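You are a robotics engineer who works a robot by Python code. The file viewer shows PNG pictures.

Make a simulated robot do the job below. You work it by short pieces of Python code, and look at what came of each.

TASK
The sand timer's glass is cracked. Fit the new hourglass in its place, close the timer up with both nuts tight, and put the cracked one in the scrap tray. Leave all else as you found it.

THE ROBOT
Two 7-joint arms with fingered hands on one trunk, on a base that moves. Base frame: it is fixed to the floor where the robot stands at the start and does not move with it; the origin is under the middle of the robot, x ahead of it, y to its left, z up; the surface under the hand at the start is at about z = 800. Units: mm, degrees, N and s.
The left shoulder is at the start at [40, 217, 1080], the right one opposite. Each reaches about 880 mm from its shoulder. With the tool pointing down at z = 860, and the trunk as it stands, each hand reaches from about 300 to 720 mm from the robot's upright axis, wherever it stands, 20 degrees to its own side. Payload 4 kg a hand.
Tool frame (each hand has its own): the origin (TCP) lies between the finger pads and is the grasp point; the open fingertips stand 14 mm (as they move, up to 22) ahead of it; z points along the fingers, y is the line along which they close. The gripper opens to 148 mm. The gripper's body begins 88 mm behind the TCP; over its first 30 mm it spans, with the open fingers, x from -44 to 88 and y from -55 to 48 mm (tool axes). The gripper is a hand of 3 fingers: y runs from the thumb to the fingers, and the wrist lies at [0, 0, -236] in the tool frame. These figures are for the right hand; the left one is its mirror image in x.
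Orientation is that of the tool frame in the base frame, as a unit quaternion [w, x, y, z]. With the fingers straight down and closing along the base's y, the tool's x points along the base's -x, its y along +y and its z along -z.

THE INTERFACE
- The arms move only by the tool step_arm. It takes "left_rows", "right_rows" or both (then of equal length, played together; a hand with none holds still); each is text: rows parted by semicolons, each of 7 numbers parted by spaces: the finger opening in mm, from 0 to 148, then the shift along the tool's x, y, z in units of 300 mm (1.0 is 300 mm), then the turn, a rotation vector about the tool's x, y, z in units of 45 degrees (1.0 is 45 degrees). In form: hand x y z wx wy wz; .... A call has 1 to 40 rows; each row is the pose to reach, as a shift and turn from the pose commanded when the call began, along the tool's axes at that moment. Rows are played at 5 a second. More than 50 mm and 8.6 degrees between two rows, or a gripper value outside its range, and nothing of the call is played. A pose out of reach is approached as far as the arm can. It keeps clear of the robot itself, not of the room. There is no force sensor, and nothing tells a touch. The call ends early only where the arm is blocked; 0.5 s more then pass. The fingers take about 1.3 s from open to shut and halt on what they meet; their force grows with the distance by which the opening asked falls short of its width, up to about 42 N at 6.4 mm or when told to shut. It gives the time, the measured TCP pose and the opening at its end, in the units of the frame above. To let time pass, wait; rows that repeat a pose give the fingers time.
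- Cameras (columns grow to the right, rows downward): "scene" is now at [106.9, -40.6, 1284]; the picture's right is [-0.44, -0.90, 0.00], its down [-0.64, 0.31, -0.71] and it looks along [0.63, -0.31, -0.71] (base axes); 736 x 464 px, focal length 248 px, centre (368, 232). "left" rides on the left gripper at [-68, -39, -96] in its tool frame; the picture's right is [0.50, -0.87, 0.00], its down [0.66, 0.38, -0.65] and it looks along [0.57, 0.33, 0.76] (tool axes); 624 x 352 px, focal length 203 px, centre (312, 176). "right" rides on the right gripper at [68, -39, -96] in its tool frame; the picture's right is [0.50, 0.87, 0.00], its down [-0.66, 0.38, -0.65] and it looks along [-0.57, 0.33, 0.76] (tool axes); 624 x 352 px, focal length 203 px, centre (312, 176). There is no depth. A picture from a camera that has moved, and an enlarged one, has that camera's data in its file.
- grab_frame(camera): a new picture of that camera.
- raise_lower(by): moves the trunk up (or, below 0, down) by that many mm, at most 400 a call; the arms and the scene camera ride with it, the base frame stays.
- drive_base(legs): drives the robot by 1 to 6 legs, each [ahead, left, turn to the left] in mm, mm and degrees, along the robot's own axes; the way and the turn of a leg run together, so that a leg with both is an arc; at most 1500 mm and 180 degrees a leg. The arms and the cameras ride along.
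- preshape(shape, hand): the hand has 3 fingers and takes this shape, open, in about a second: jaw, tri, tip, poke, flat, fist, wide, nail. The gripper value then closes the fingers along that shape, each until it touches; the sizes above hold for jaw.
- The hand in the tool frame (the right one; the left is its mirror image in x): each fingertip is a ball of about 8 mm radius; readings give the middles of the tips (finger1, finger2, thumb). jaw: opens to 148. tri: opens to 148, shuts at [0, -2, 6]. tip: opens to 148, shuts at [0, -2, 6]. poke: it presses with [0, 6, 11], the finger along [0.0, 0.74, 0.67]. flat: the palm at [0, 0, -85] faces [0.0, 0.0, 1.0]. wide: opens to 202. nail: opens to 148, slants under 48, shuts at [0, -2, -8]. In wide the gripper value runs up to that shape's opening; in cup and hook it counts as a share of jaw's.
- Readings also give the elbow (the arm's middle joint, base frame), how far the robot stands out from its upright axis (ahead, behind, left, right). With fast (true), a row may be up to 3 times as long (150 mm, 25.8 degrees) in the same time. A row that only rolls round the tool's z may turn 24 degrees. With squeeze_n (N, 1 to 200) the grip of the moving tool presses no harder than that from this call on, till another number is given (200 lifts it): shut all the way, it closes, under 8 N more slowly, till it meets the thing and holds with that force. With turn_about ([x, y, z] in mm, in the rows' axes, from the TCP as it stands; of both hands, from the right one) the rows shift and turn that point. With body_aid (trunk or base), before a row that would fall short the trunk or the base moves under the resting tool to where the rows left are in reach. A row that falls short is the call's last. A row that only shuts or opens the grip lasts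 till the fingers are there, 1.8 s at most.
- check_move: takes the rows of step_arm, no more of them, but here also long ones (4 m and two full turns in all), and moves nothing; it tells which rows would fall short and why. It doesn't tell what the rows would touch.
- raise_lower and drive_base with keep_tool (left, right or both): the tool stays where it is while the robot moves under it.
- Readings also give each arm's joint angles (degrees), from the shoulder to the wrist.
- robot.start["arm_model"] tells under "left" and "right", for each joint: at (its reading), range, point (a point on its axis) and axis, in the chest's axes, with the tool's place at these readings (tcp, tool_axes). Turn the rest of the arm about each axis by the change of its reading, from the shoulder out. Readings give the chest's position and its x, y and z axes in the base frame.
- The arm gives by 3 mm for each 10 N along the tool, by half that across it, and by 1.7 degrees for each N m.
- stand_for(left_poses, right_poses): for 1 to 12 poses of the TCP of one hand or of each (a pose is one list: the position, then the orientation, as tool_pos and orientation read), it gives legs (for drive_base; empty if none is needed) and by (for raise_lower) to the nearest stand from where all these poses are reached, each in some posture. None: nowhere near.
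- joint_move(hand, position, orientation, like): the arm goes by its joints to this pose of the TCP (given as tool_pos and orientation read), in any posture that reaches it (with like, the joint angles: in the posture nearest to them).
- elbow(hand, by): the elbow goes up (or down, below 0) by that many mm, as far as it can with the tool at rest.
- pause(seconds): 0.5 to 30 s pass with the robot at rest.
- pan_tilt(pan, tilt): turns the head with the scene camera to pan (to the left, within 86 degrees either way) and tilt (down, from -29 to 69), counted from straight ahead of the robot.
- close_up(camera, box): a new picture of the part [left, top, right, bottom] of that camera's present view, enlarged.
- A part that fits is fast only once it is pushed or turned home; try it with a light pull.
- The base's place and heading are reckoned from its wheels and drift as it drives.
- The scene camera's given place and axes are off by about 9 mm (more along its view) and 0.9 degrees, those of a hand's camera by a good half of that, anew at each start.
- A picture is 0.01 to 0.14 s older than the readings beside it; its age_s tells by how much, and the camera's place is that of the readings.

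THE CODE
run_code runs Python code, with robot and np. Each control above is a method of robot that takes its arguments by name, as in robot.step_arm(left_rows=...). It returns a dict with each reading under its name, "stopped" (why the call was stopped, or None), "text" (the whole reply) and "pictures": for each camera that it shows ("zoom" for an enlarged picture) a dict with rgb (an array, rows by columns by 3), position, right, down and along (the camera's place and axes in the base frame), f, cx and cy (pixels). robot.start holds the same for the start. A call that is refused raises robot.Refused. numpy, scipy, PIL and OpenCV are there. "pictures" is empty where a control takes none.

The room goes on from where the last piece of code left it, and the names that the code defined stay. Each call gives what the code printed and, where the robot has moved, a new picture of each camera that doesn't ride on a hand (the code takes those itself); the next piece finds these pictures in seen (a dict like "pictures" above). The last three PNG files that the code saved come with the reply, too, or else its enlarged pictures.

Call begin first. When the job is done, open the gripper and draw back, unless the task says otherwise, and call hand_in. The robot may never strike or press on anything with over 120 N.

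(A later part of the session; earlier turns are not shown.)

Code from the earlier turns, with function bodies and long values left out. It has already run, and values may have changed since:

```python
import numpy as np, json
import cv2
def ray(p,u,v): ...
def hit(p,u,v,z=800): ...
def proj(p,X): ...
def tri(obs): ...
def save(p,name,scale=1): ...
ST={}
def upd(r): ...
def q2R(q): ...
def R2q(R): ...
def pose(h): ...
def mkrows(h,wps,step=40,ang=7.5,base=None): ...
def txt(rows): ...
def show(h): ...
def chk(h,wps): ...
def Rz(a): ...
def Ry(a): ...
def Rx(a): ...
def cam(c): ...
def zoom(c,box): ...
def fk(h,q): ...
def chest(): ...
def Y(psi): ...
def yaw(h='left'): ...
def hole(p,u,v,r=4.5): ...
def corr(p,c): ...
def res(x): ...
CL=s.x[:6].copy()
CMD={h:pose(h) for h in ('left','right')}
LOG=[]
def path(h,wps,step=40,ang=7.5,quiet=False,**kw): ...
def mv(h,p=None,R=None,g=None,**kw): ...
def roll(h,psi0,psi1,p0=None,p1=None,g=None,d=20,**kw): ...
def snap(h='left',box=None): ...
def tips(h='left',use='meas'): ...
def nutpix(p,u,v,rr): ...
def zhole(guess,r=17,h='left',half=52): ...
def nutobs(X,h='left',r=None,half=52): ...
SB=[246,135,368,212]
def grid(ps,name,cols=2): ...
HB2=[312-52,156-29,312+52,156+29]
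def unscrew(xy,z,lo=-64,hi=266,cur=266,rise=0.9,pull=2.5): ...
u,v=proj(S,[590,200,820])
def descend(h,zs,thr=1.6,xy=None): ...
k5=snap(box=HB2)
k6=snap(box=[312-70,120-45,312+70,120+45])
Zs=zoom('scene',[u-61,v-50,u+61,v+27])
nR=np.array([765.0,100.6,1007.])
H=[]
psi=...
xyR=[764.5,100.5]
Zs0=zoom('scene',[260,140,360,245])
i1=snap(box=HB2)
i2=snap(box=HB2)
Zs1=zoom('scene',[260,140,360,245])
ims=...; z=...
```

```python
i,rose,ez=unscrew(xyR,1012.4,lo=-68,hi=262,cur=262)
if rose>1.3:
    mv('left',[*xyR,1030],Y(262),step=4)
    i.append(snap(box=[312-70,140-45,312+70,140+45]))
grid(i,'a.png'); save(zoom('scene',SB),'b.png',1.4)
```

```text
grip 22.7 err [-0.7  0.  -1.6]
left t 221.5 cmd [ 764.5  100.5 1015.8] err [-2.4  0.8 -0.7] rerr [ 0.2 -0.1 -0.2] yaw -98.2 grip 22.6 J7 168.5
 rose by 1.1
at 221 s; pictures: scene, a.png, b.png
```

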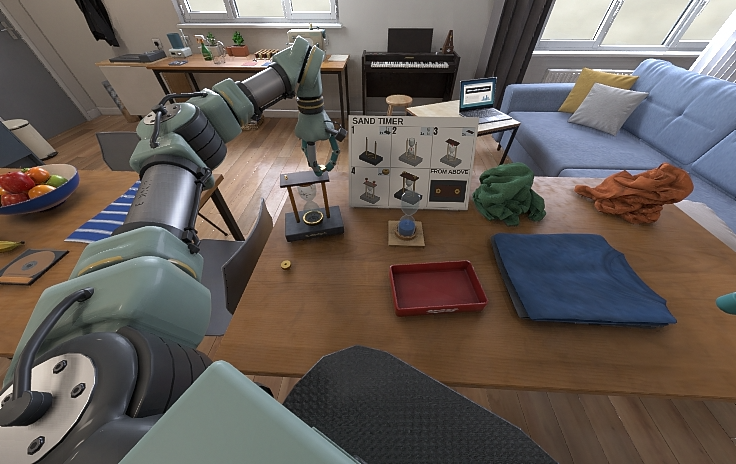

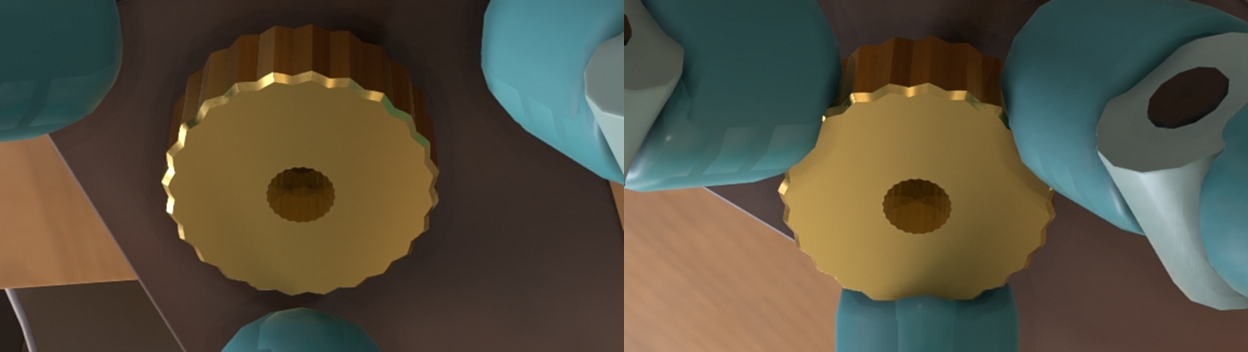

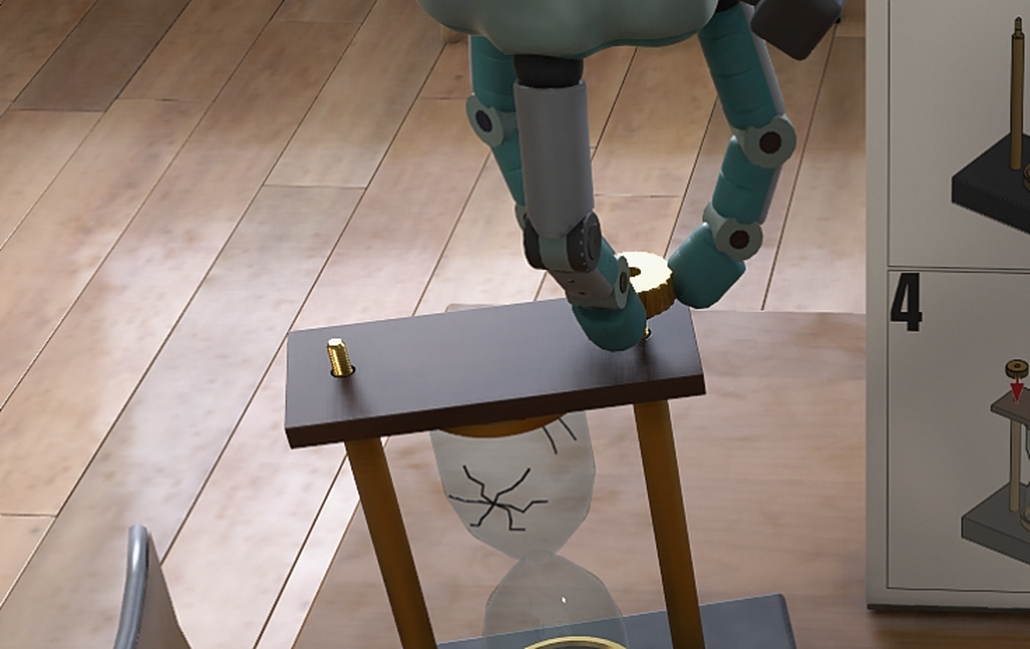

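```python
ok=True
for z in (1018,1021,1025,1032):
    mv('left',[*xyR,z],Y(262))
    if LOG[-1][2][2]<-2.8: ok=False;break
save(zoom('scene',SB),'b.png',1.4)
if ok:
    k0=snap(box=[312-70,140-45,312+70,140+45])
    mv('left',[*xyR,1060],Y(262),step=10)
    k1=snap(box=[312-70,120-45,312+70,120+45])
    roll('left',262,200,p1=[605,100,1060],d=8)
    mv('left',[600,100,860],Y(200),step=30)
    mv('left',[600,100,822],Y(200),step=10)
    zt=descend('left',np.arange(820,808,-2.0))
    k2=snap(box=HB2)
    grid([k0,k1,k2],'a.png')
```

```text
left t 222.3 cmd [ 764.5  100.5 1018. ] err [-0.7 -0.3  0.1] rerr [ 0.2 -0.2 -0.2] yaw -98.2 grip 22.4 J7 168.5
left t 222.9 cmd [ 764.5  100.5 1021. ] err [-1.1  0.6  0.2] rerr [ 0.1 -0.1 -0.2] yaw -98.2 grip 22.4 J7 168.1
left t 223.5 cmd [ 764.5  100.5 1025. ] err [-0.5  0.2  1.5] rerr [ 0.2 -0.2 -0.2] yaw -98.2 grip 22.4 J7 167.5
left t 224.9 cmd [ 764.5  100.5 1032. ] err [-0.6  2.1  0.8] rerr [ 0.2 -0.2 -0.2] yaw -98.2 grip 22.4 J7 166.7
left t 226.1 cmd [ 764.5  100.5 1060. ] err [-0.8  0.5 -0.2] rerr [ 0.2 -0.2 -0.2] yaw -98.2 grip 22.4 J7 163.5
left t 228.2 cmd [ 605.  100. 1060.] err [-1.4  0.7 -0.8] rerr [ 0.2 -0.3 -0.2] yaw -160.2 grip 22.4 J7 134.7
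left t 230.9 cmd [600. 100. 860.] err [ 0.1  2.  -1.7] rerr [ 0.1 -0.1  0. ] yaw -160.0 grip 21.7 J7 153.4
left t 232.1 cmd [600. 100. 822.] err [-0.2  1.7 -0.2] rerr [ 0.2 -0.1  0. ] yaw -160.0 grip 21.7 J7 155.7
  z 820.0 meas 819.6 err [ 0.3  2.  -0.4] grip 21.7
  z 818.0 meas 818.1 err [0.1 1.  0.1] grip 22.1
  z 816.0 meas 815.6 err [ 0.3  0.9 -0.4] grip 22.1
  z 814.0 meas 814.1 err [-0.4 -0.5  0.1] grip 22.2
  z 812.0 meas 813.8 err [-0.5 -0.7  1.8] grip 22.1
at 236 s; pictures: scene, b.png, a.png
```

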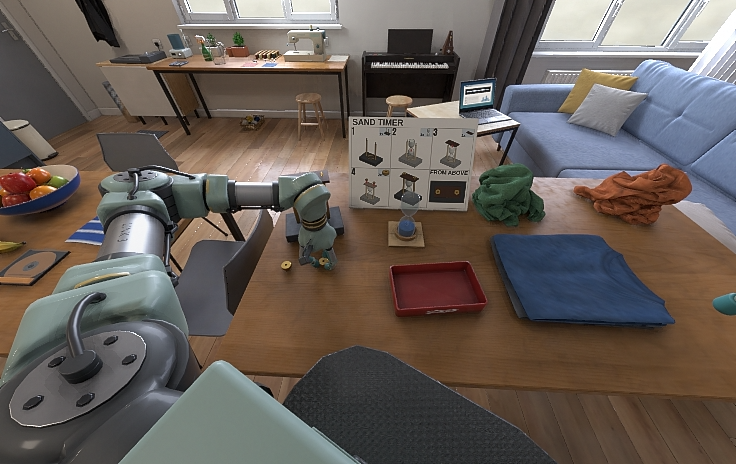

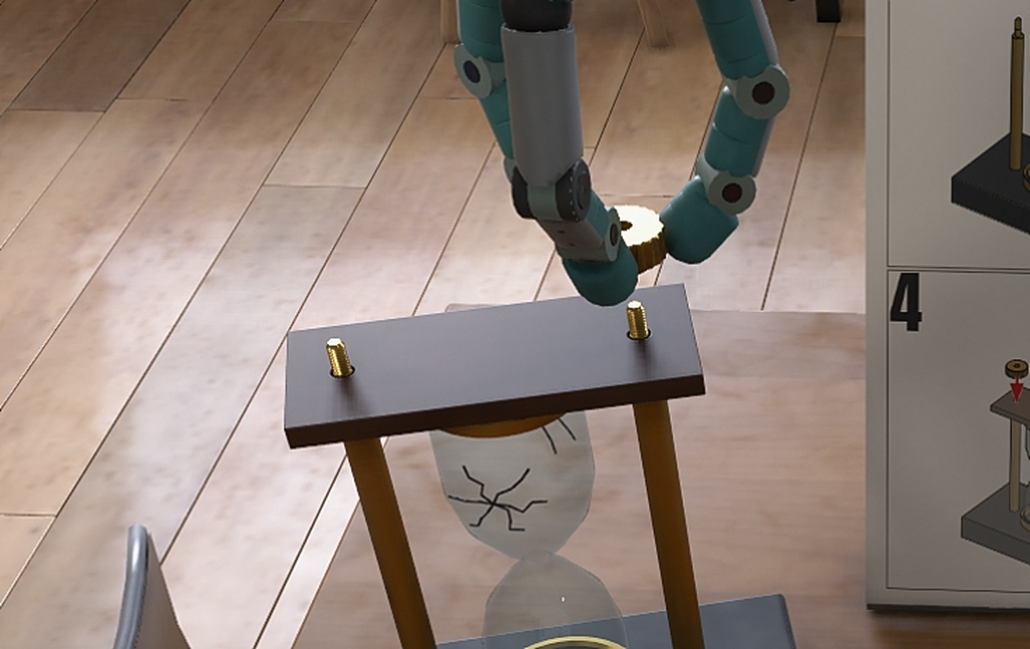

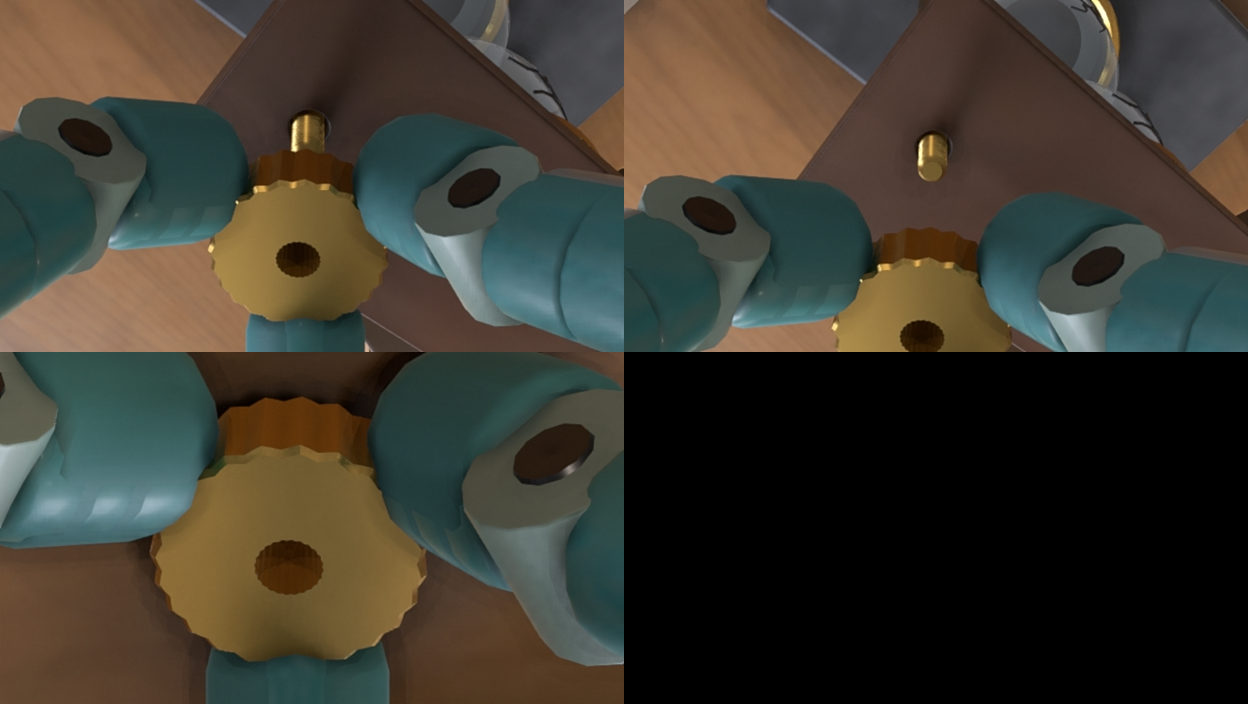

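```python
mv('left',[600,100,815],Y(200),quiet=True)
mv('left',g=30,quiet=True); mv('left',g=46,quiet=True); upd(robot.pause(seconds=0.5))
mv('left',[600,100,850],Y(200),step=12,quiet=True)
k6=snap(box=[312-70,120-45,312+70,120+45])
mv('left',[600,100,1050],Y(200),step=40,quiet=True)
sL=np.array([743.0,194.6]); sR=np.array([764.3,100.5]); C=(sL+sR)/2
d=sL-sR; PSI=np.degrees(np.arctan2(d[1],d[0])); print(PSI,np.linalg.norm(d))
ty=Y(PSI).apply([0,1,0]); print(ty)
PG=np.r_[C,0]+12*ty
roll('left',200,PSI,p1=[*PG[:2],1050],g=112,d=8)
P1=snap()
mv('left',[*PG[:2],1012],Y(PSI),step=10)
P2=snap()
grid([k6,P1,P2],'a.png'); save(zoom('scene',SB),'b.png',1.4)
```

```text
102.75425368258503 96.48056799169456
[-1.  -0.2  0. ]
left t 245.2 cmd [ 741.9  144.9 1050. ] err [ 0.4  0.5 -0.9] rerr [-0.2 -0.1 -0. ] yaw 102.8 grip 111.4 J7 13.4
left t 246.6 cmd [ 741.9  144.9 1012. ] err [-0.9  0.1 -0.7] rerr [-0.1 -0.2  0.2] yaw 102.9 grip 111.4 J7 17.6
at 247 s; pictures: scene, a.png, b.png
```

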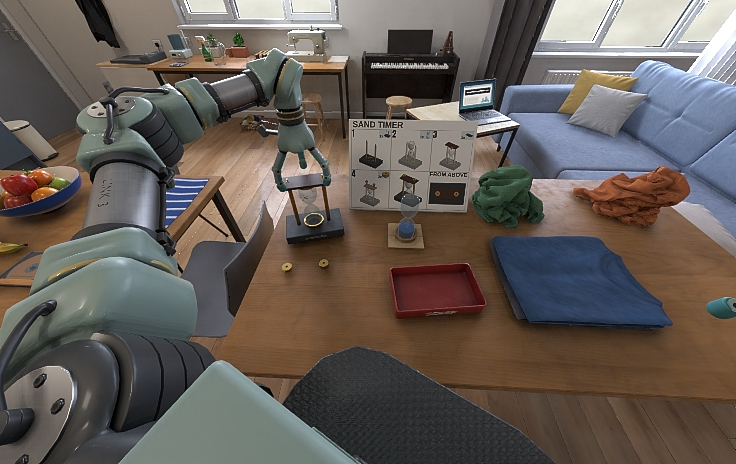

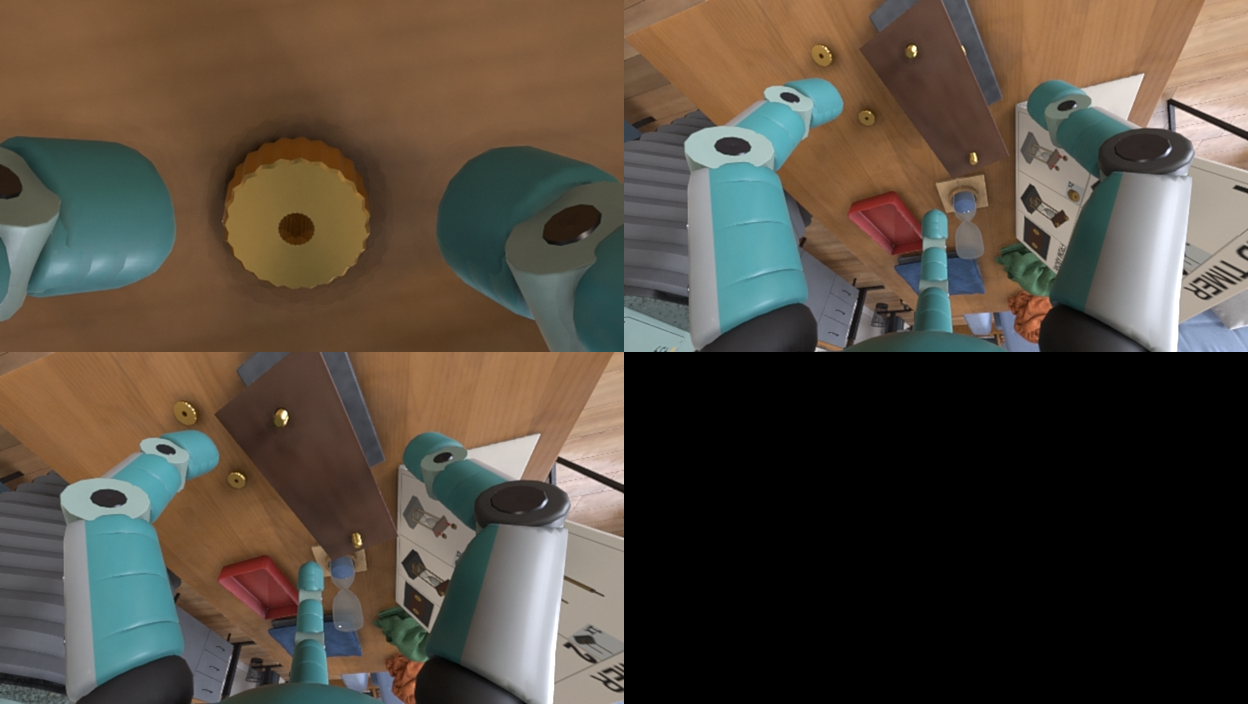

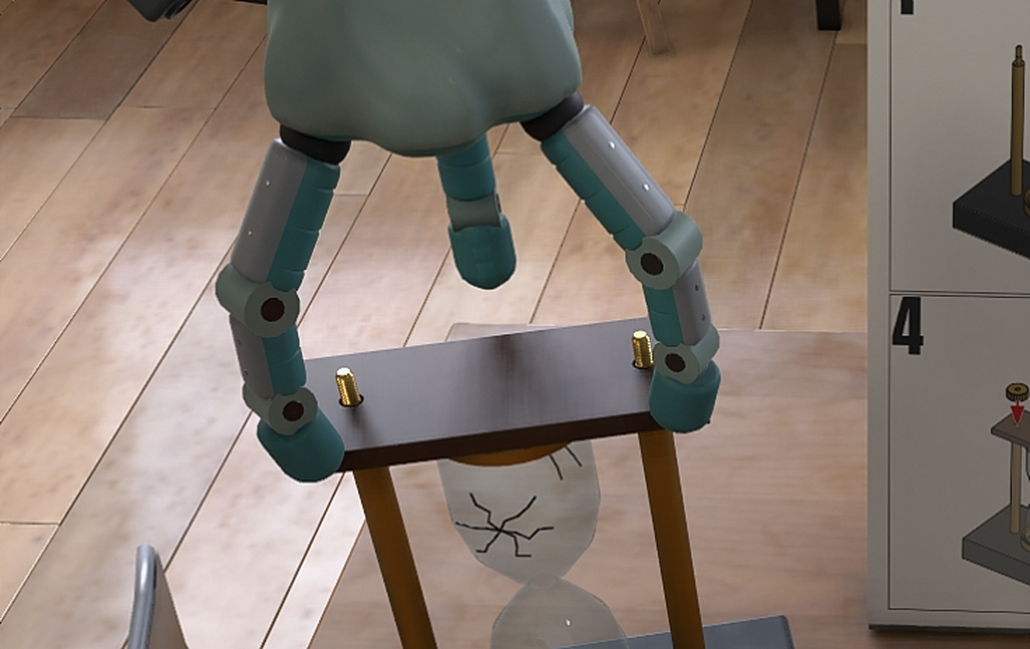

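```python
mv('left',[*PG[:2],995.5],Y(PSI),step=5)
P3=snap()
PB=[230,40,420,210]
P3z=snap(box=PB)
mv('left',g=92); print(ST['left_fingertips'])
mv('left',g=0,squeeze_n=15); print(ST['left_fingertips'])
P4=snap(); P4z=snap(box=PB)
grid([P3,P4,P3z,P4z],'a.png'); save(zoom('scene',[246,145,368,222]),'b.png',1.4)
print(ST['chest position'])
```

```text
left t 247.9 cmd [741.9 144.9 995.5] err [-0.4  0.8 -0.7] rerr [-0.1 -0.2  0.2] yaw 102.9 grip 111.4 J7 19.0
left t 250.1 cmd [741.9 144.9 995.5] err [-0.4  0.3 -0.8] rerr [-0.1 -0.2  0.2] yaw 102.9 grip 92.8 J7 19.1
[[-47.0, 26.4, 5.6], [47.5, 27.2, 5.8], [-0.1, -53.9, 6.3]]
left t 251.3 cmd [741.9 144.9 995.5] err [-0.2  0.4 -0.1] rerr [-0.2 -0.1  0.2] yaw 102.9 grip 79.3 J7 19.2
[[-38.6, 22.6, 5.7], [41.6, 24.3, 5.4], [-0.4, -48.7, 6.2]]
[55.0, -19.6, 1167.3]
at 251 s; pictures: scene, a.png, b.png
```

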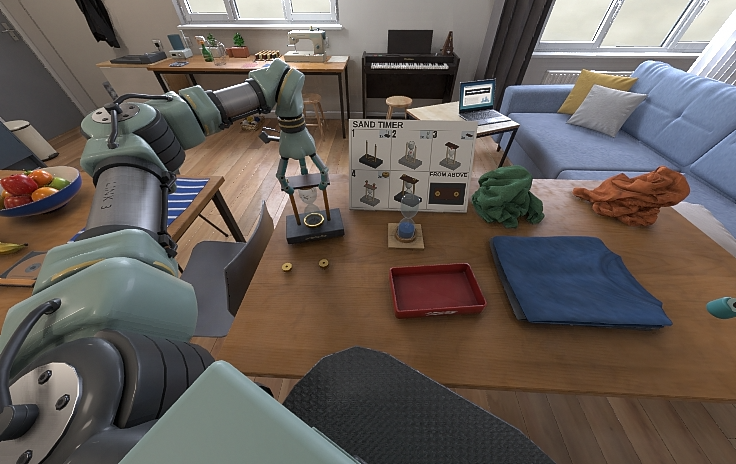

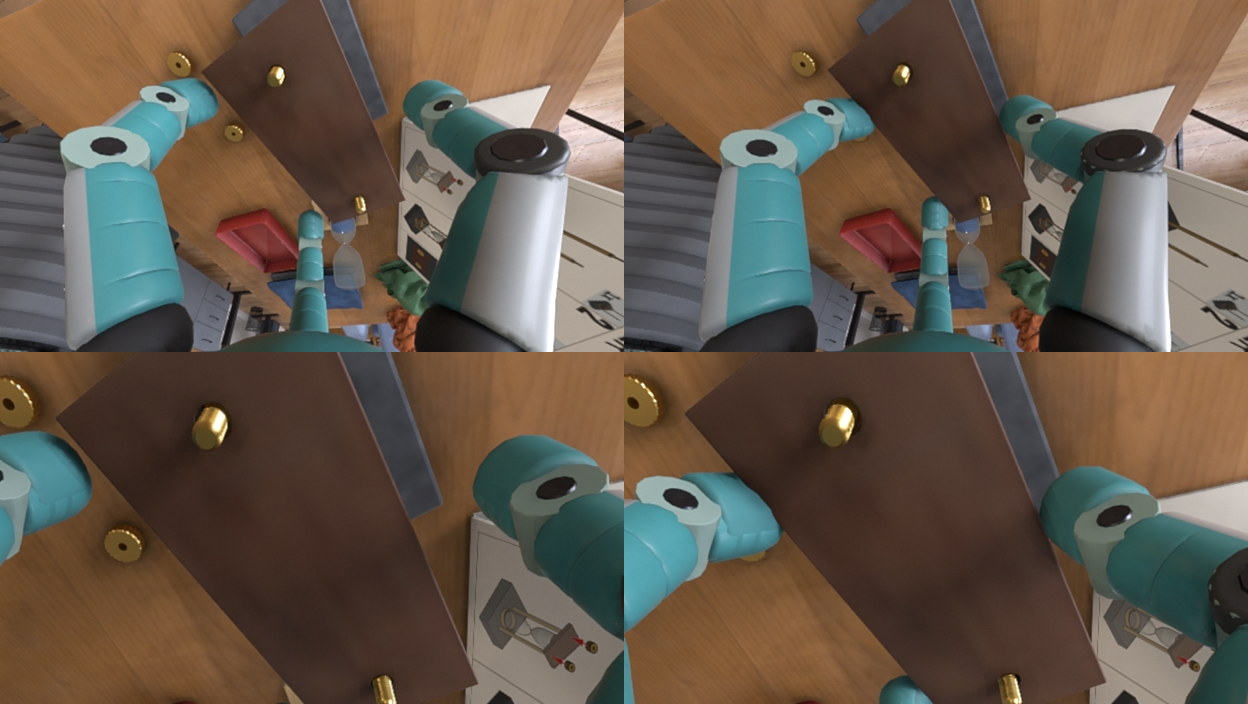

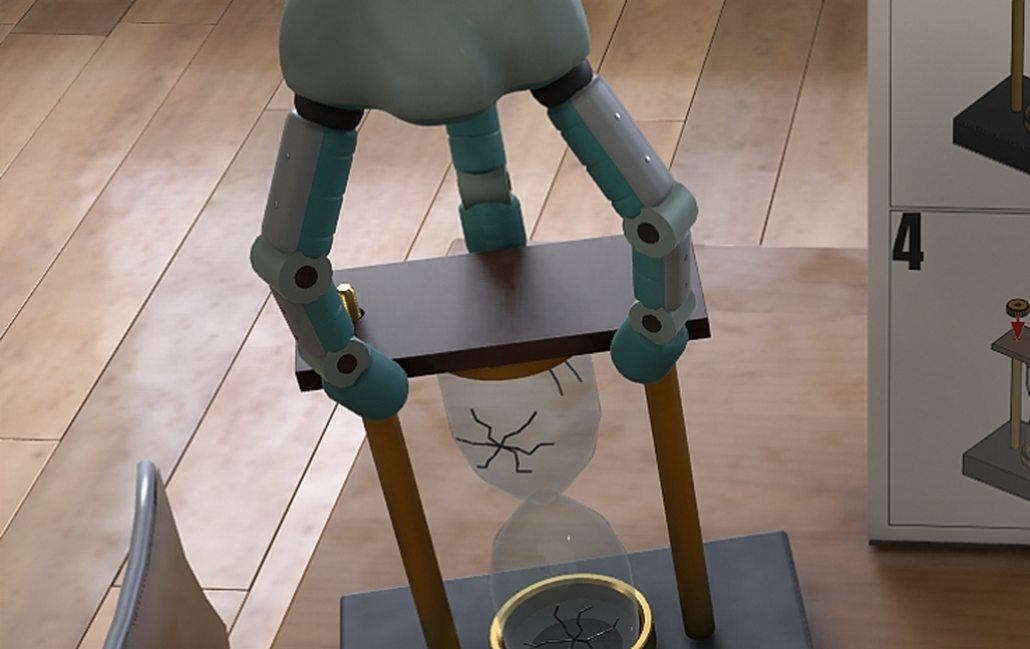

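```python
SB2=[246,140,368,217]
ims=[]
for z in (998,1002,1007,1013,1020):
    mv('left',[*PG[:2],z],Y(PSI),step=3)
    if z in (1002,1013,1020): ims.append(snap(box=PB))
    if LOG[-1][2][2]<-3: break
print(ST['left_fingertips'])
P5=snap(); ims.append(P5)
grid(ims,'a.png'); save(zoom('scene',SB2),'b.png',1.4)
```

```text
left t 252.0 cmd [741.9 144.9 998. ] err [-1.4  0.9  0.6] rerr [-0.2 -0.1  0.2] yaw 102.9 grip 77.7 J7 19.1
left t 252.8 cmd [ 741.9  144.9 1002. ] err [-1.2  1.3 -0.1] rerr [-0.2 -0.1  0.2] yaw 103.0 grip 75.4 J7 18.7
left t 254.0 cmd [ 741.9  144.9 1007. ] err [-2.7  0.4  1.6] rerr [-0.2  0.1 -0.2] yaw 102.6 grip 45.9 J7 17.6
left t 255.1 cmd [ 741.9  144.9 1013. ] err [-1.3 -0.1  0.3] rerr [-0.2 -0.  -0.3] yaw 102.5 grip 33.5 J7 17.2
left t 256.5 cmd [ 741.9  144.9 1020. ] err [-1.5  0.9  0.1] rerr [-0.2 -0.  -0.3] yaw 102.5 grip 0.0 J7 16.5
[[-5.8, 3.3, 7.7], [7.6, 4.1, 7.0], [0.6, -8.7, 6.3]]
at 256 s; pictures: scene, a.png, b.png
```

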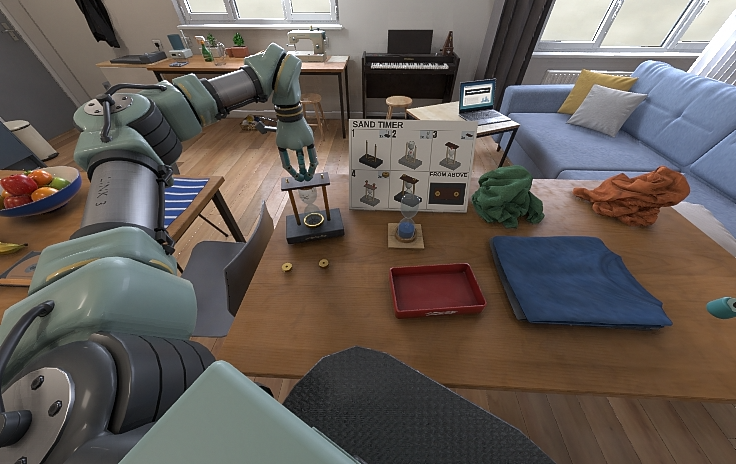

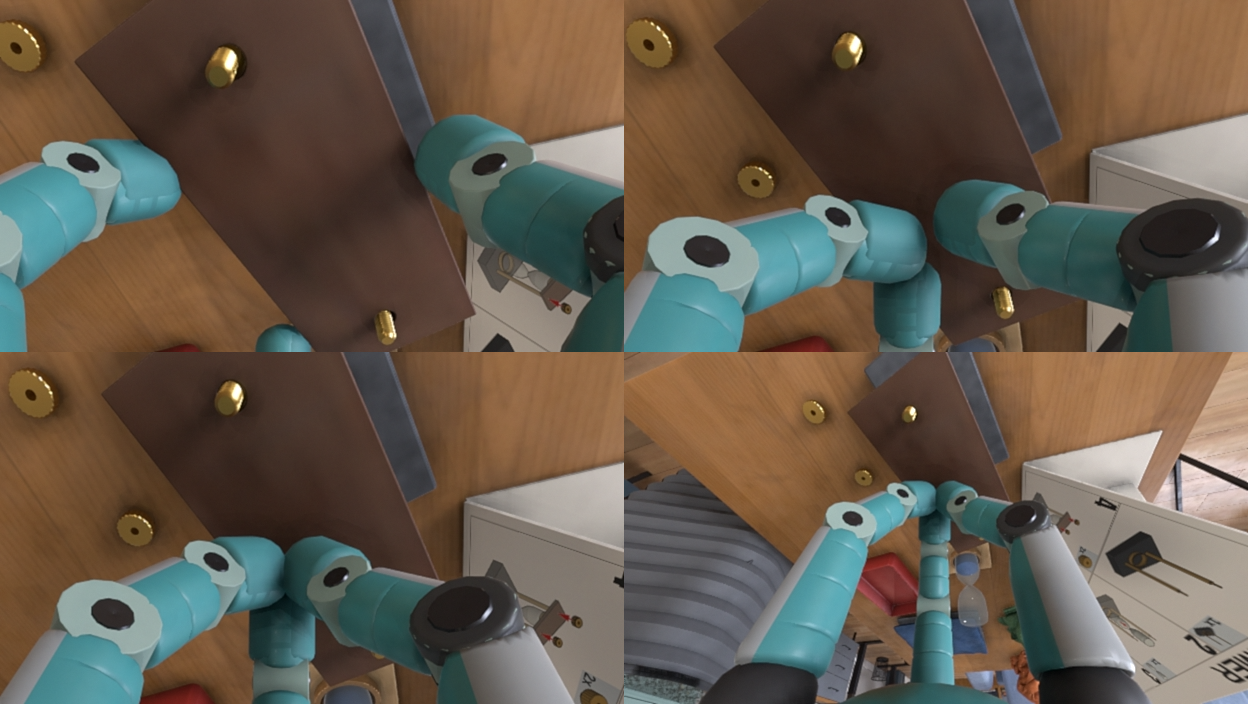

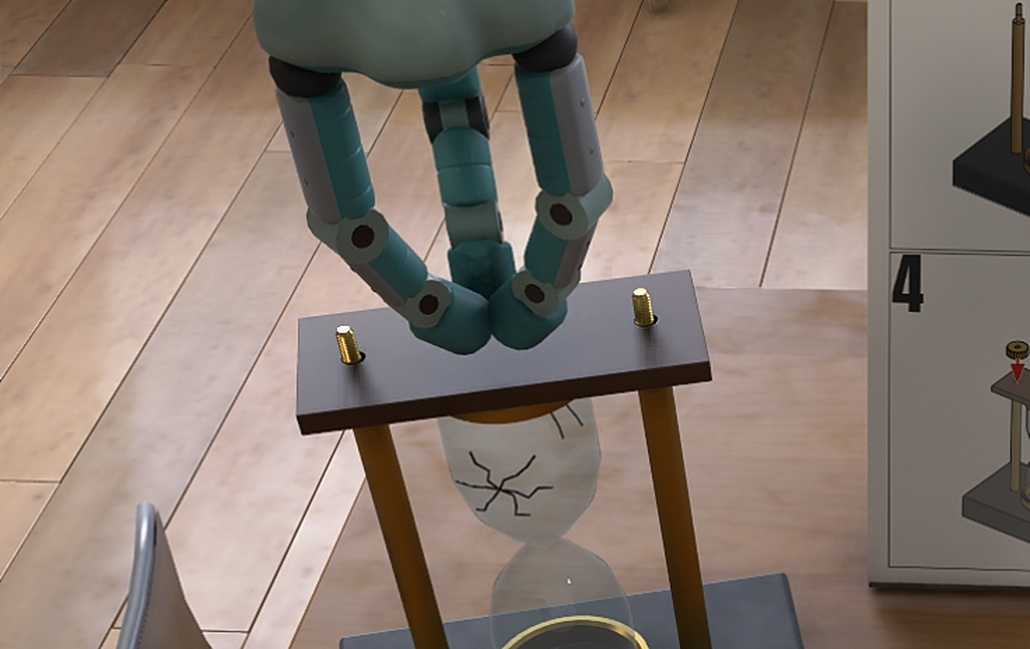

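```python
mv('left',[*PG[:2],1035],Y(PSI),g=96,step=10,quiet=True)
PS2=PSI-90
ty=Y(PS2).apply([0,1,0]); PG2=np.r_[C,0]-31*ty; print(PG2)
roll('left',PSI,PS2,p1=[*PG2[:2],1035],d=8)
mv('left',[*PG2[:2],1012],Y(PS2),step=8)
Q0=snap()
mv('left',[*PG2[:2],995],Y(PS2),step=5)
Q1=snap()
mv('left',g=80); upd(robot.pause(seconds=0.5)); print(ST['left_fingertips'])
Q2=snap()
PB2=[190,100,420,230]
Q2z=snap(box=PB2)
grid([Q0,Q1,Q2,Q2z],'a.png'); save(zoom('scene',SB2),'b.png',1.4)
```

```text
[760.5 117.3   0. ]
left t 260.4 cmd [ 760.5  117.3 1035. ] err [-0.6  1.3 -0.1] rerr [ 0.  -0.1 -0.2] yaw 12.5 grip 96.0 J7 -74.3
left t 261.5 cmd [ 760.5  117.3 1012. ] err [-1.  -0.1 -0.4] rerr [-0.1 -0.2 -0.1] yaw 12.6 grip 96.0 J7 -71.6
left t 262.9 cmd [760.5 117.3 995. ] err [-0.2 -0.1 -0.3] rerr [-0.1 -0.1 -0.1] yaw 12.6 grip 96.0 J7 -70.0
left t 264.2 cmd [760.5 117.3 995. ] err [ 0.1 -0.5 -0.4] rerr [-0.1 -0.1 -0.2] yaw 12.5 grip 79.4 J7 -70.1
[[-40.6, 24.2, 5.0], [41.5, 23.8, 5.9], [-0.8, -48.3, 5.4]]
at 265 s; pictures: scene, a.png, b.png
```

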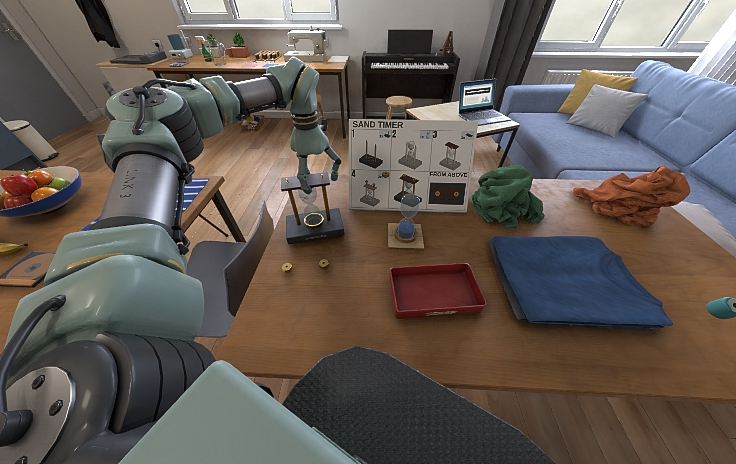

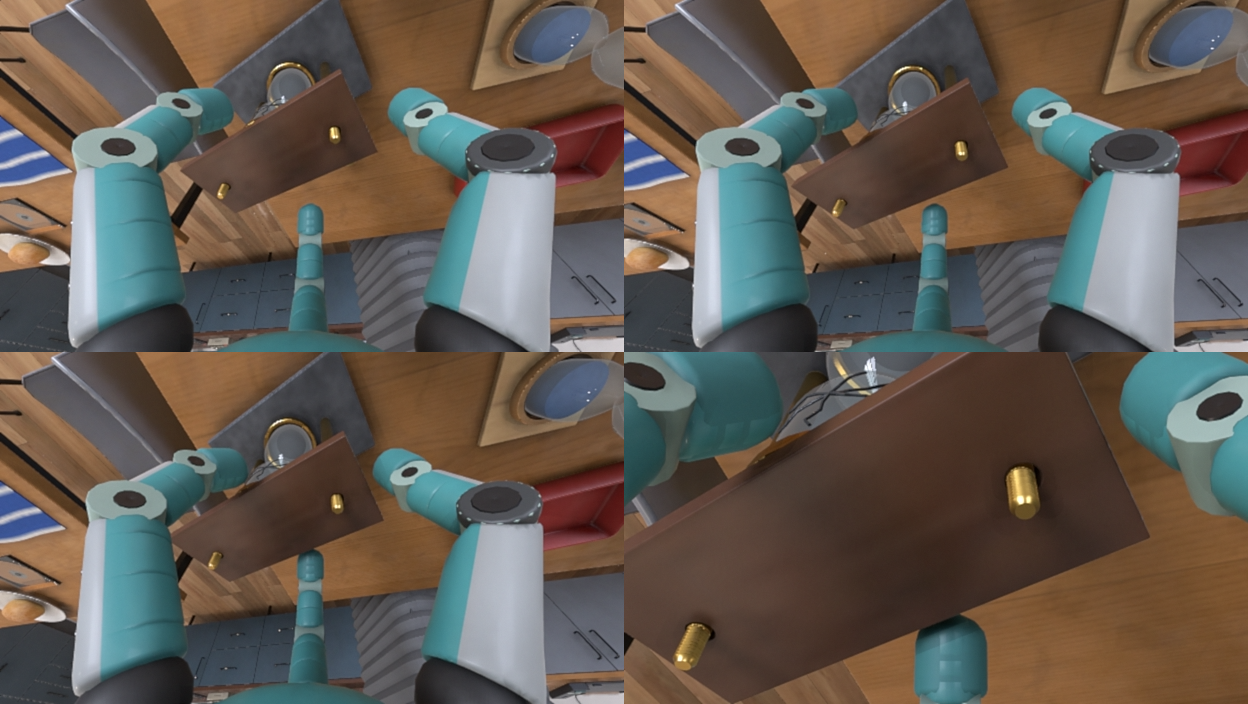

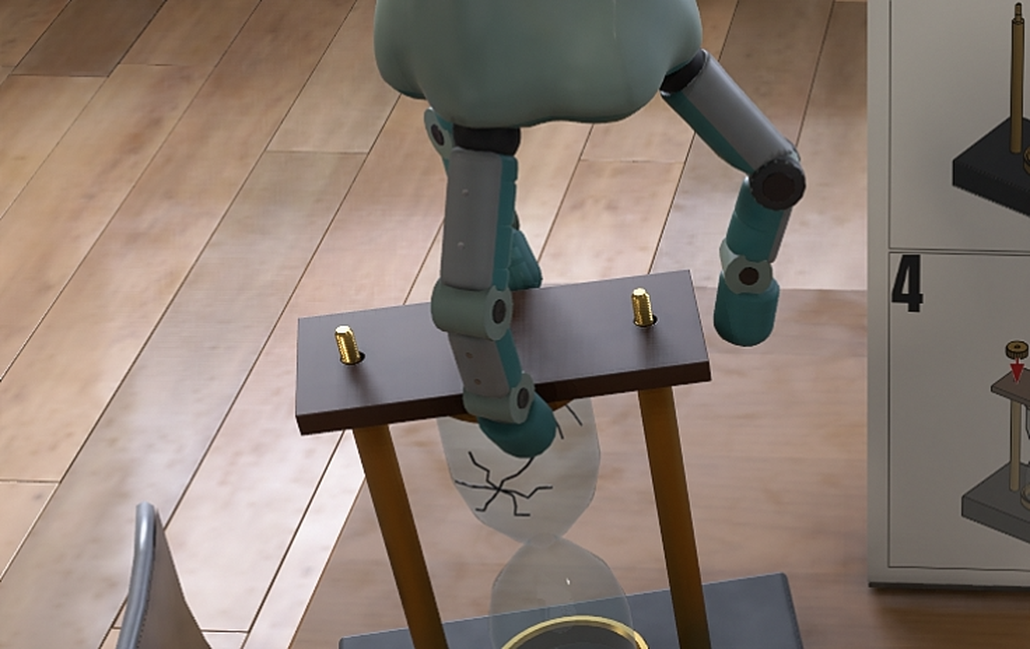

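```python
mv('left',[*PG2[:2],993],Y(PS2),step=5)
mv('left',g=0,squeeze_n=7); upd(robot.pause(seconds=0.5)); print(ST['left_fingertips'])
mv('left',g=0,squeeze_n=18); print(ST['left_fingertips'])
Q3z=snap(box=PB2); Q3=snap()
Za=zoom('scene',SB2)
mv('left',[*PG2[:2],996],Y(PS2),step=2); print(ST['left_fingertips'])
mv('left',[*PG2[:2],999],Y(PS2),step=2); print(ST['left_fingertips'])
Q4z=snap(box=PB2)
grid([Q3z,Q4z],'a.png'); grid([Za,zoom('scene',SB2)],'b.png')
```

```text
left t 265.6 cmd [760.5 117.3 993. ] err [-0.6  1.1  1.5] rerr [-0.1 -0.1 -0.2] yaw 12.5 grip 79.8 J7 -69.9
left t 267.1 cmd [760.5 117.3 993. ] err [-1.2 -0.8  0.5] rerr [ 0.  -0.1 -0.2] yaw 12.5 grip 64.5 J7 -69.9
[[-35.2, 19.4, 5.1], [35.9, 18.4, 6.0], [-0.7, -39.8, 6.3]]
left t 268.4 cmd [760.5 117.3 993. ] err [-1.2 -3.5  0.4] rerr [ 0.  -0.1 -0.2] yaw 12.5 grip 59.4 J7 -69.8
[[-32.9, 13.6, 5.7], [32.1, 14.7, 4.5], [0.0, -36.8, 4.9]]
left t 269.2 cmd [760.5 117.3 996. ] err [-1.1 -3.  -0.8] rerr [-0.1 -0.2 -0.2] yaw 12.5 grip 57.8 J7 -69.8
[[-31.0, 14.5, 4.5], [30.3, 14.9, 4.4], [0.2, -35.4, 4.9]]
left t 269.9 cmd [760.5 117.3 999. ] err [-1.8 -1.9 -1.3] rerr [-0.3 -0.3 -0.2] yaw 12.5 grip 57.9 J7 -70.0
[[-31.1, 15.4, 3.0], [30.3, 14.9, 4.4], [0.1, -34.8, 4.5]]
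at 270 s; pictures: scene, a.png, b.png
```

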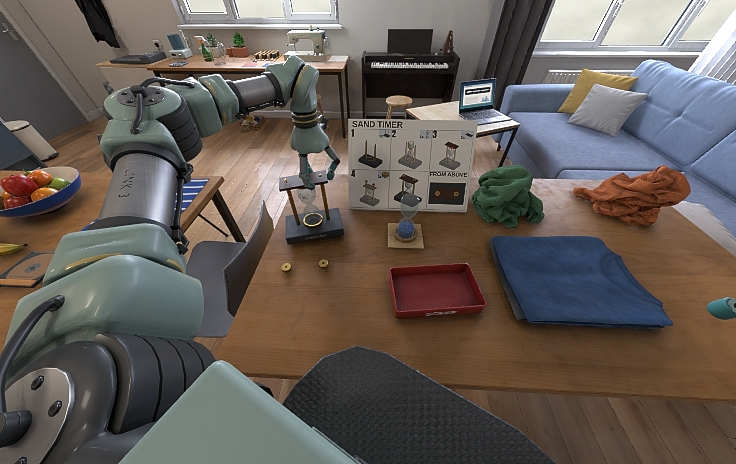

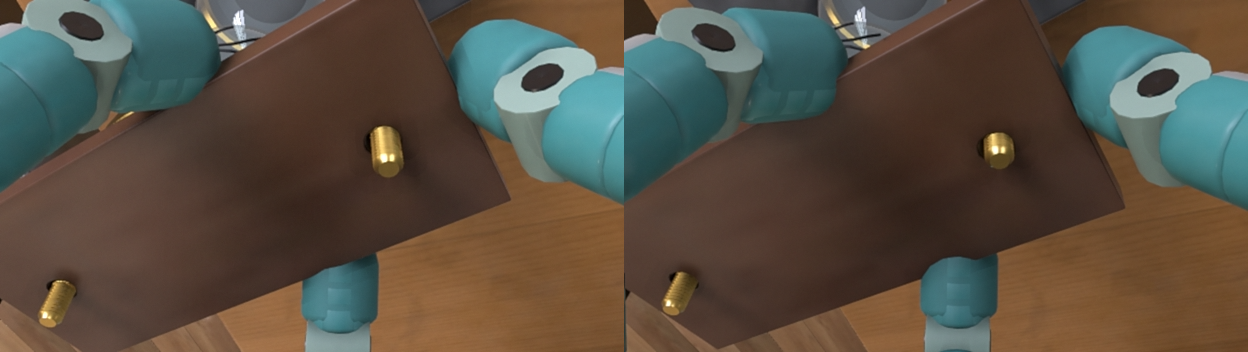

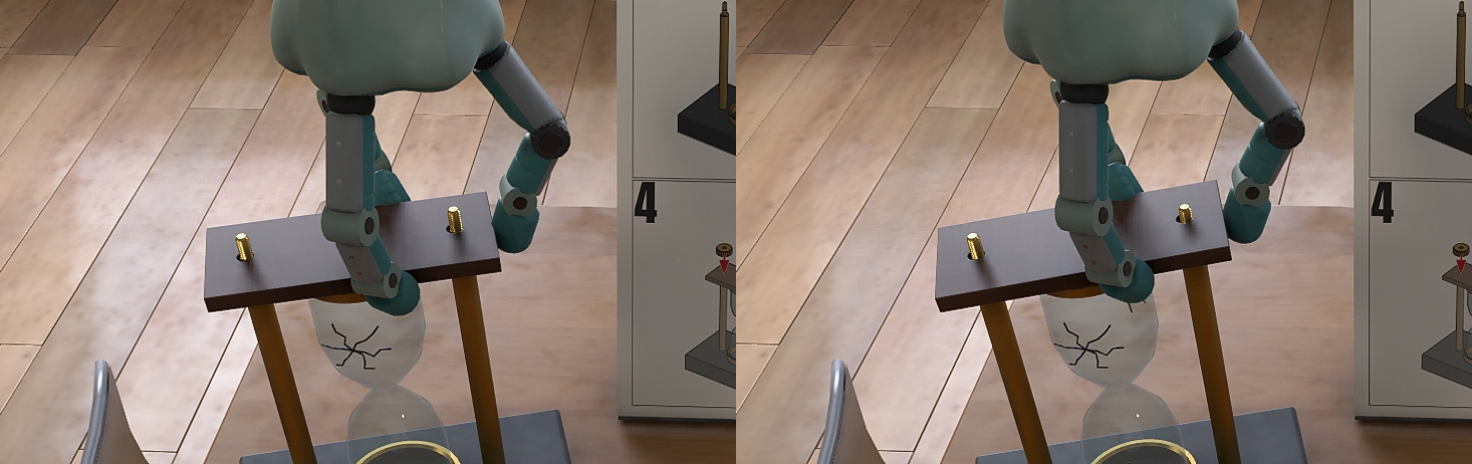

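```python
mv('left',[*PG2[:2],994],Y(PS2),step=2); print(ST['left_fingertips'])
mv('left',g=66); mv('left',g=76); upd(robot.pause(seconds=0.5)); print(ST['left_fingertips'])
Q5z=snap(box=PB2); Za=zoom('scene',SB2)
PG3=PG2-1.0*ty
mv('left',[*PG3[:2],993.5],Y(PS2),quiet=True)
mv('left',g=0,squeeze_n=6); upd(robot.pause(seconds=1.0)); print(ST['left_fingertips'],pose('left')[0]-CMD['left'][0])
Q6z=snap(box=PB2); Zb=zoom('scene',SB2)
mv('left',[*PG3[:2],996],Y(PS2),step=2); print(ST['left_fingertips'])
mv('left',[*PG3[:2],999],Y(PS2),step=2); print(ST['left_fingertips'])
Q7z=snap(box=PB2)
grid([Q5z,Q6z,Q7z],'a.png'); grid([Za,Zb,zoom('scene',SB2)],'b.png')
```

```text
left t 270.8 cmd [760.5 117.3 994. ] err [-0.6 -2.8  1.4] rerr [-0.3 -0.4 -0.4] yaw 12.4 grip 57.7 J7 -69.7
[[-30.2, 14.1, 3.6], [30.3, 14.9, 4.4], [0.1, -34.8, 4.5]]
left t 272.0 cmd [760.5 117.3 994. ] err [-1.2  1.3  0.4] rerr [ 0.  -0.1 -0.2] yaw 12.5 grip 65.5 J7 -69.9
left t 272.8 cmd [760.5 117.3 994. ] err [-2.4  0.7  0.4] rerr [-0.1 -0.1 -0.2] yaw 12.5 grip 75.8 J7 -69.9
[[-40.2, 21.8, 5.8], [39.9, 23.5, 6.0], [-0.3, -45.5, 6.1]]
left t 275.2 cmd [760.7 116.3 993.5] err [-1.7 -0.5  0.1] rerr [-0.1 -0.1 -0.2] yaw 12.5 grip 63.9 J7 -69.8
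[[-35.0, 19.4, 6.5], [34.3, 19.3, 6.1], [0.5, -39.2, 5.7]] [-1.6 -0.4  0.2]
left t 277.2 cmd [760.7 116.3 996. ] err [-0.   0.9 -0.3] rerr [-0.2 -0.3 -0.1] yaw 12.6 grip 63.9 J7 -70.2
[[-35.6, 20.1, 6.5], [35.0, 19.8, 6.4], [0.5, -39.2, 5.7]]
left t 277.8 cmd [760.7 116.3 999. ] err [-0.3 -0.7 -1.4] rerr [-0.2 -0.4 -0.1] yaw 12.6 grip 63.9 J7 -70.3
[[-35.6, 20.1, 6.5], [35.0, 19.8, 6.4], [0.5, -39.2, 5.7]]
at 278 s; pictures: scene, a.png, b.png
```

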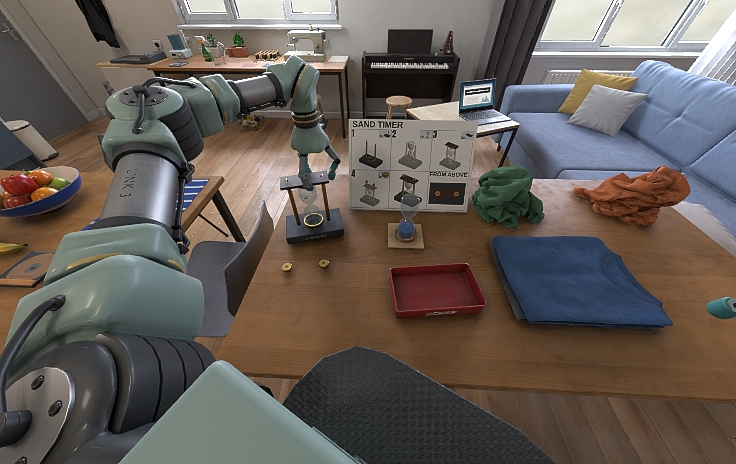

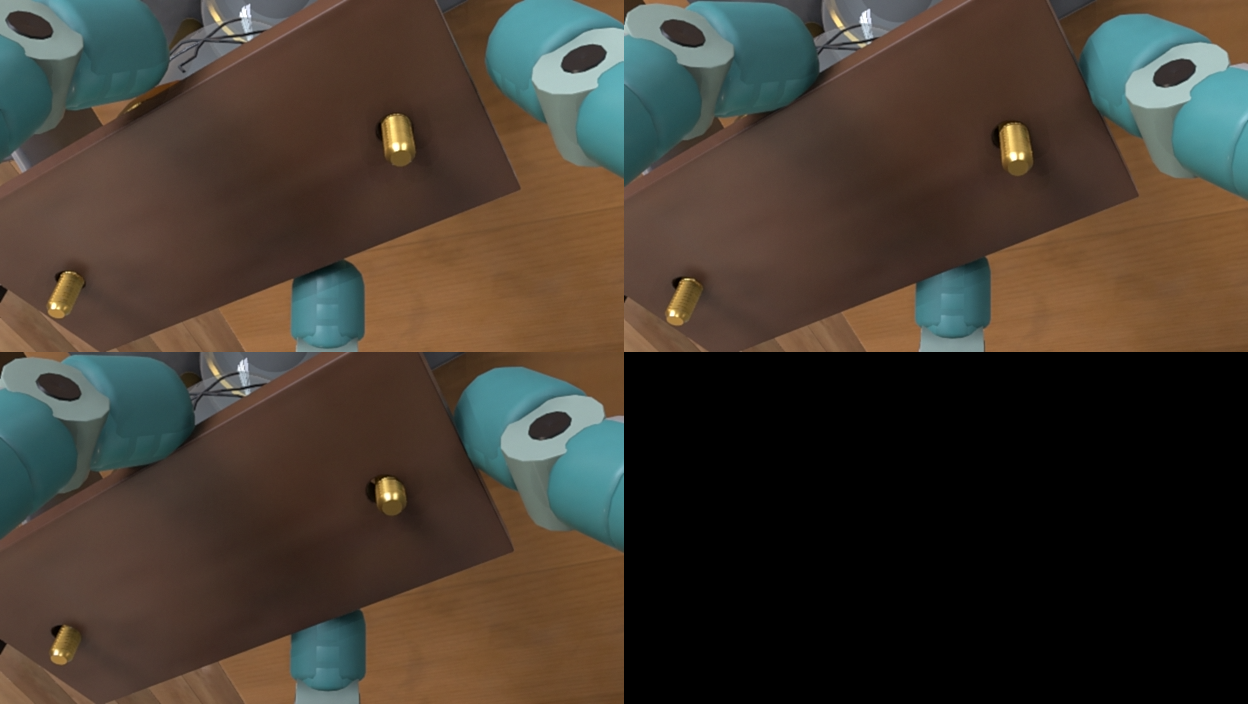

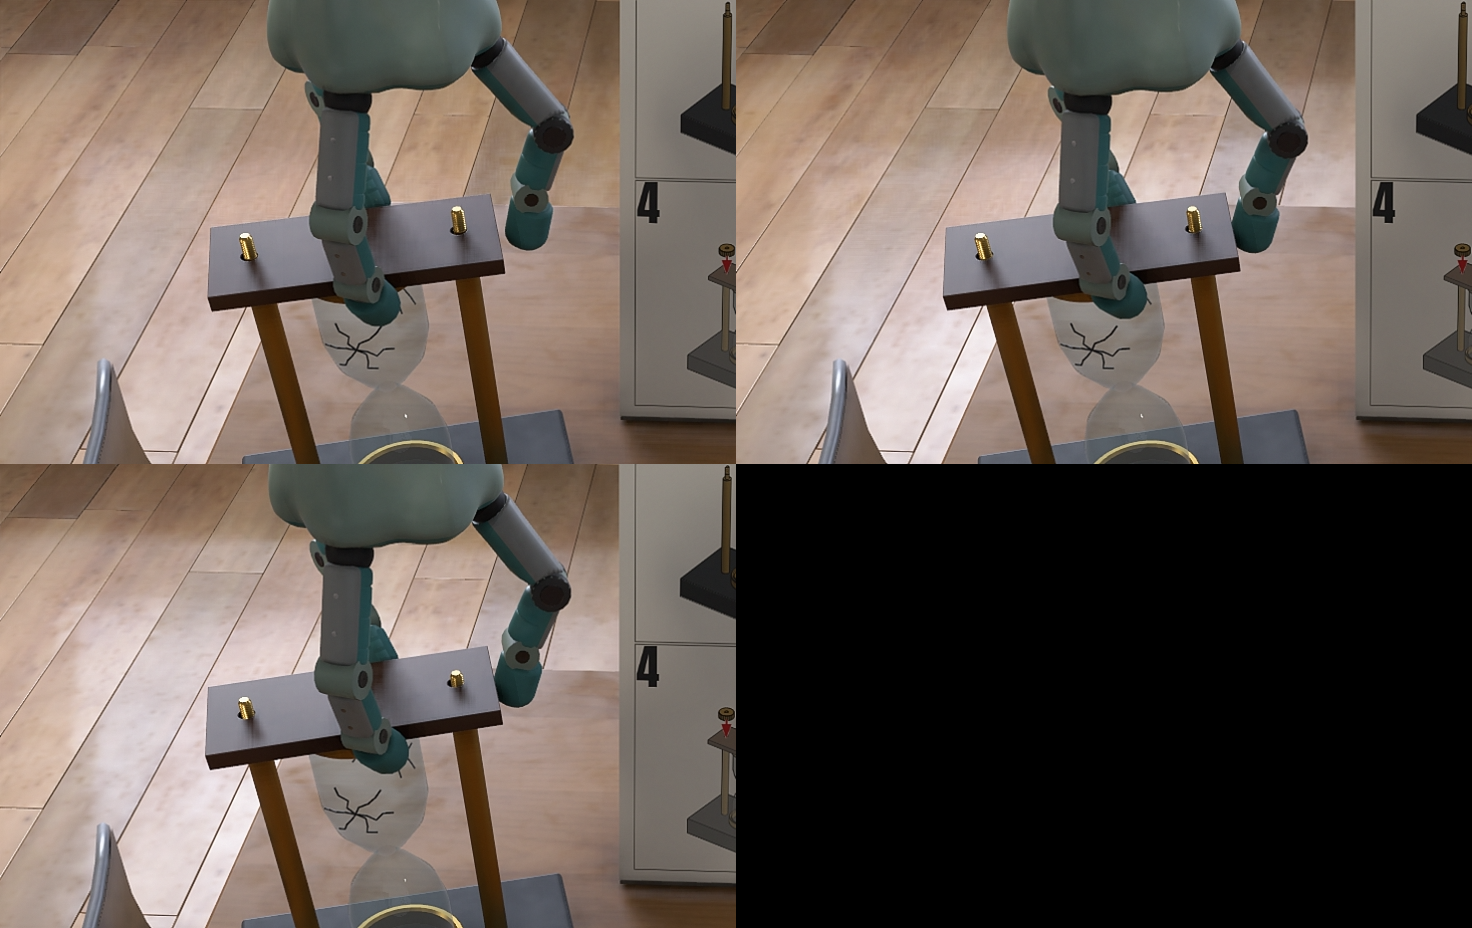

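```python
PG4=PG3-1.2*ty
ims=[];sc=[]
for z in (999,1002,1005,1009,1014):
    mv('left',[*PG4[:2],z],Y(PS2),step=2); print(ST['left_fingertips'])
    if z!=1002: ims.append(snap(box=PB2)); sc.append(zoom('scene',SB2))
    if LOG[-1][2][2]<-3 or ST['left_grip_width']<60: break
grid(ims,'a.png'); grid(sc,'b.png')
```

```text
left t 278.0 cmd [761.  115.2 999. ] err [-0.7  0.3 -1.3] rerr [-0.2 -0.4 -0.1] yaw 12.6 grip 63.9 J7 -70.3
[[-35.6, 20.1, 6.5], [35.0, 19.8, 6.4], [0.5, -39.2, 5.7]]
left t 278.8 cmd [ 761.   115.2 1002. ] err [-2.2 -0.1 -0.6] rerr [-0.1 -0.4 -0.1] yaw 12.6 grip 63.6 J7 -70.4
[[-35.6, 20.1, 6.5], [33.7, 19.2, 5.8], [0.2, -38.3, 4.8]]
left t 279.5 cmd [ 761.   115.2 1005. ] err [-0.1  0.6 -0.4] rerr [-0.1 -0.2 -0.1] yaw 12.6 grip 63.4 J7 -70.9
[[-35.6, 20.1, 6.5], [34.9, 20.2, 7.1], [0.2, -38.3, 4.8]]
left t 280.3 cmd [ 761.   115.2 1009. ] err [-0.9 -0.2  0.1] rerr [-0.1 -0.2 -0.1] yaw 12.6 grip 62.9 J7 -71.2
[[-35.6, 20.1, 6.5], [34.9, 20.2, 7.1], [0.2, -38.3, 4.8]]
left t 281.4 cmd [ 761.   115.2 1014. ] err [-0.9 -0.3  2. ] rerr [-0.1 -0.2 -0.1] yaw 12.6 grip 61.7 J7 -71.8
[[-35.6, 20.1, 6.5], [33.6, 21.3, 5.9], [0.2, -37.7, 5.5]]
at 281 s; pictures: scene, a.png, b.png
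```

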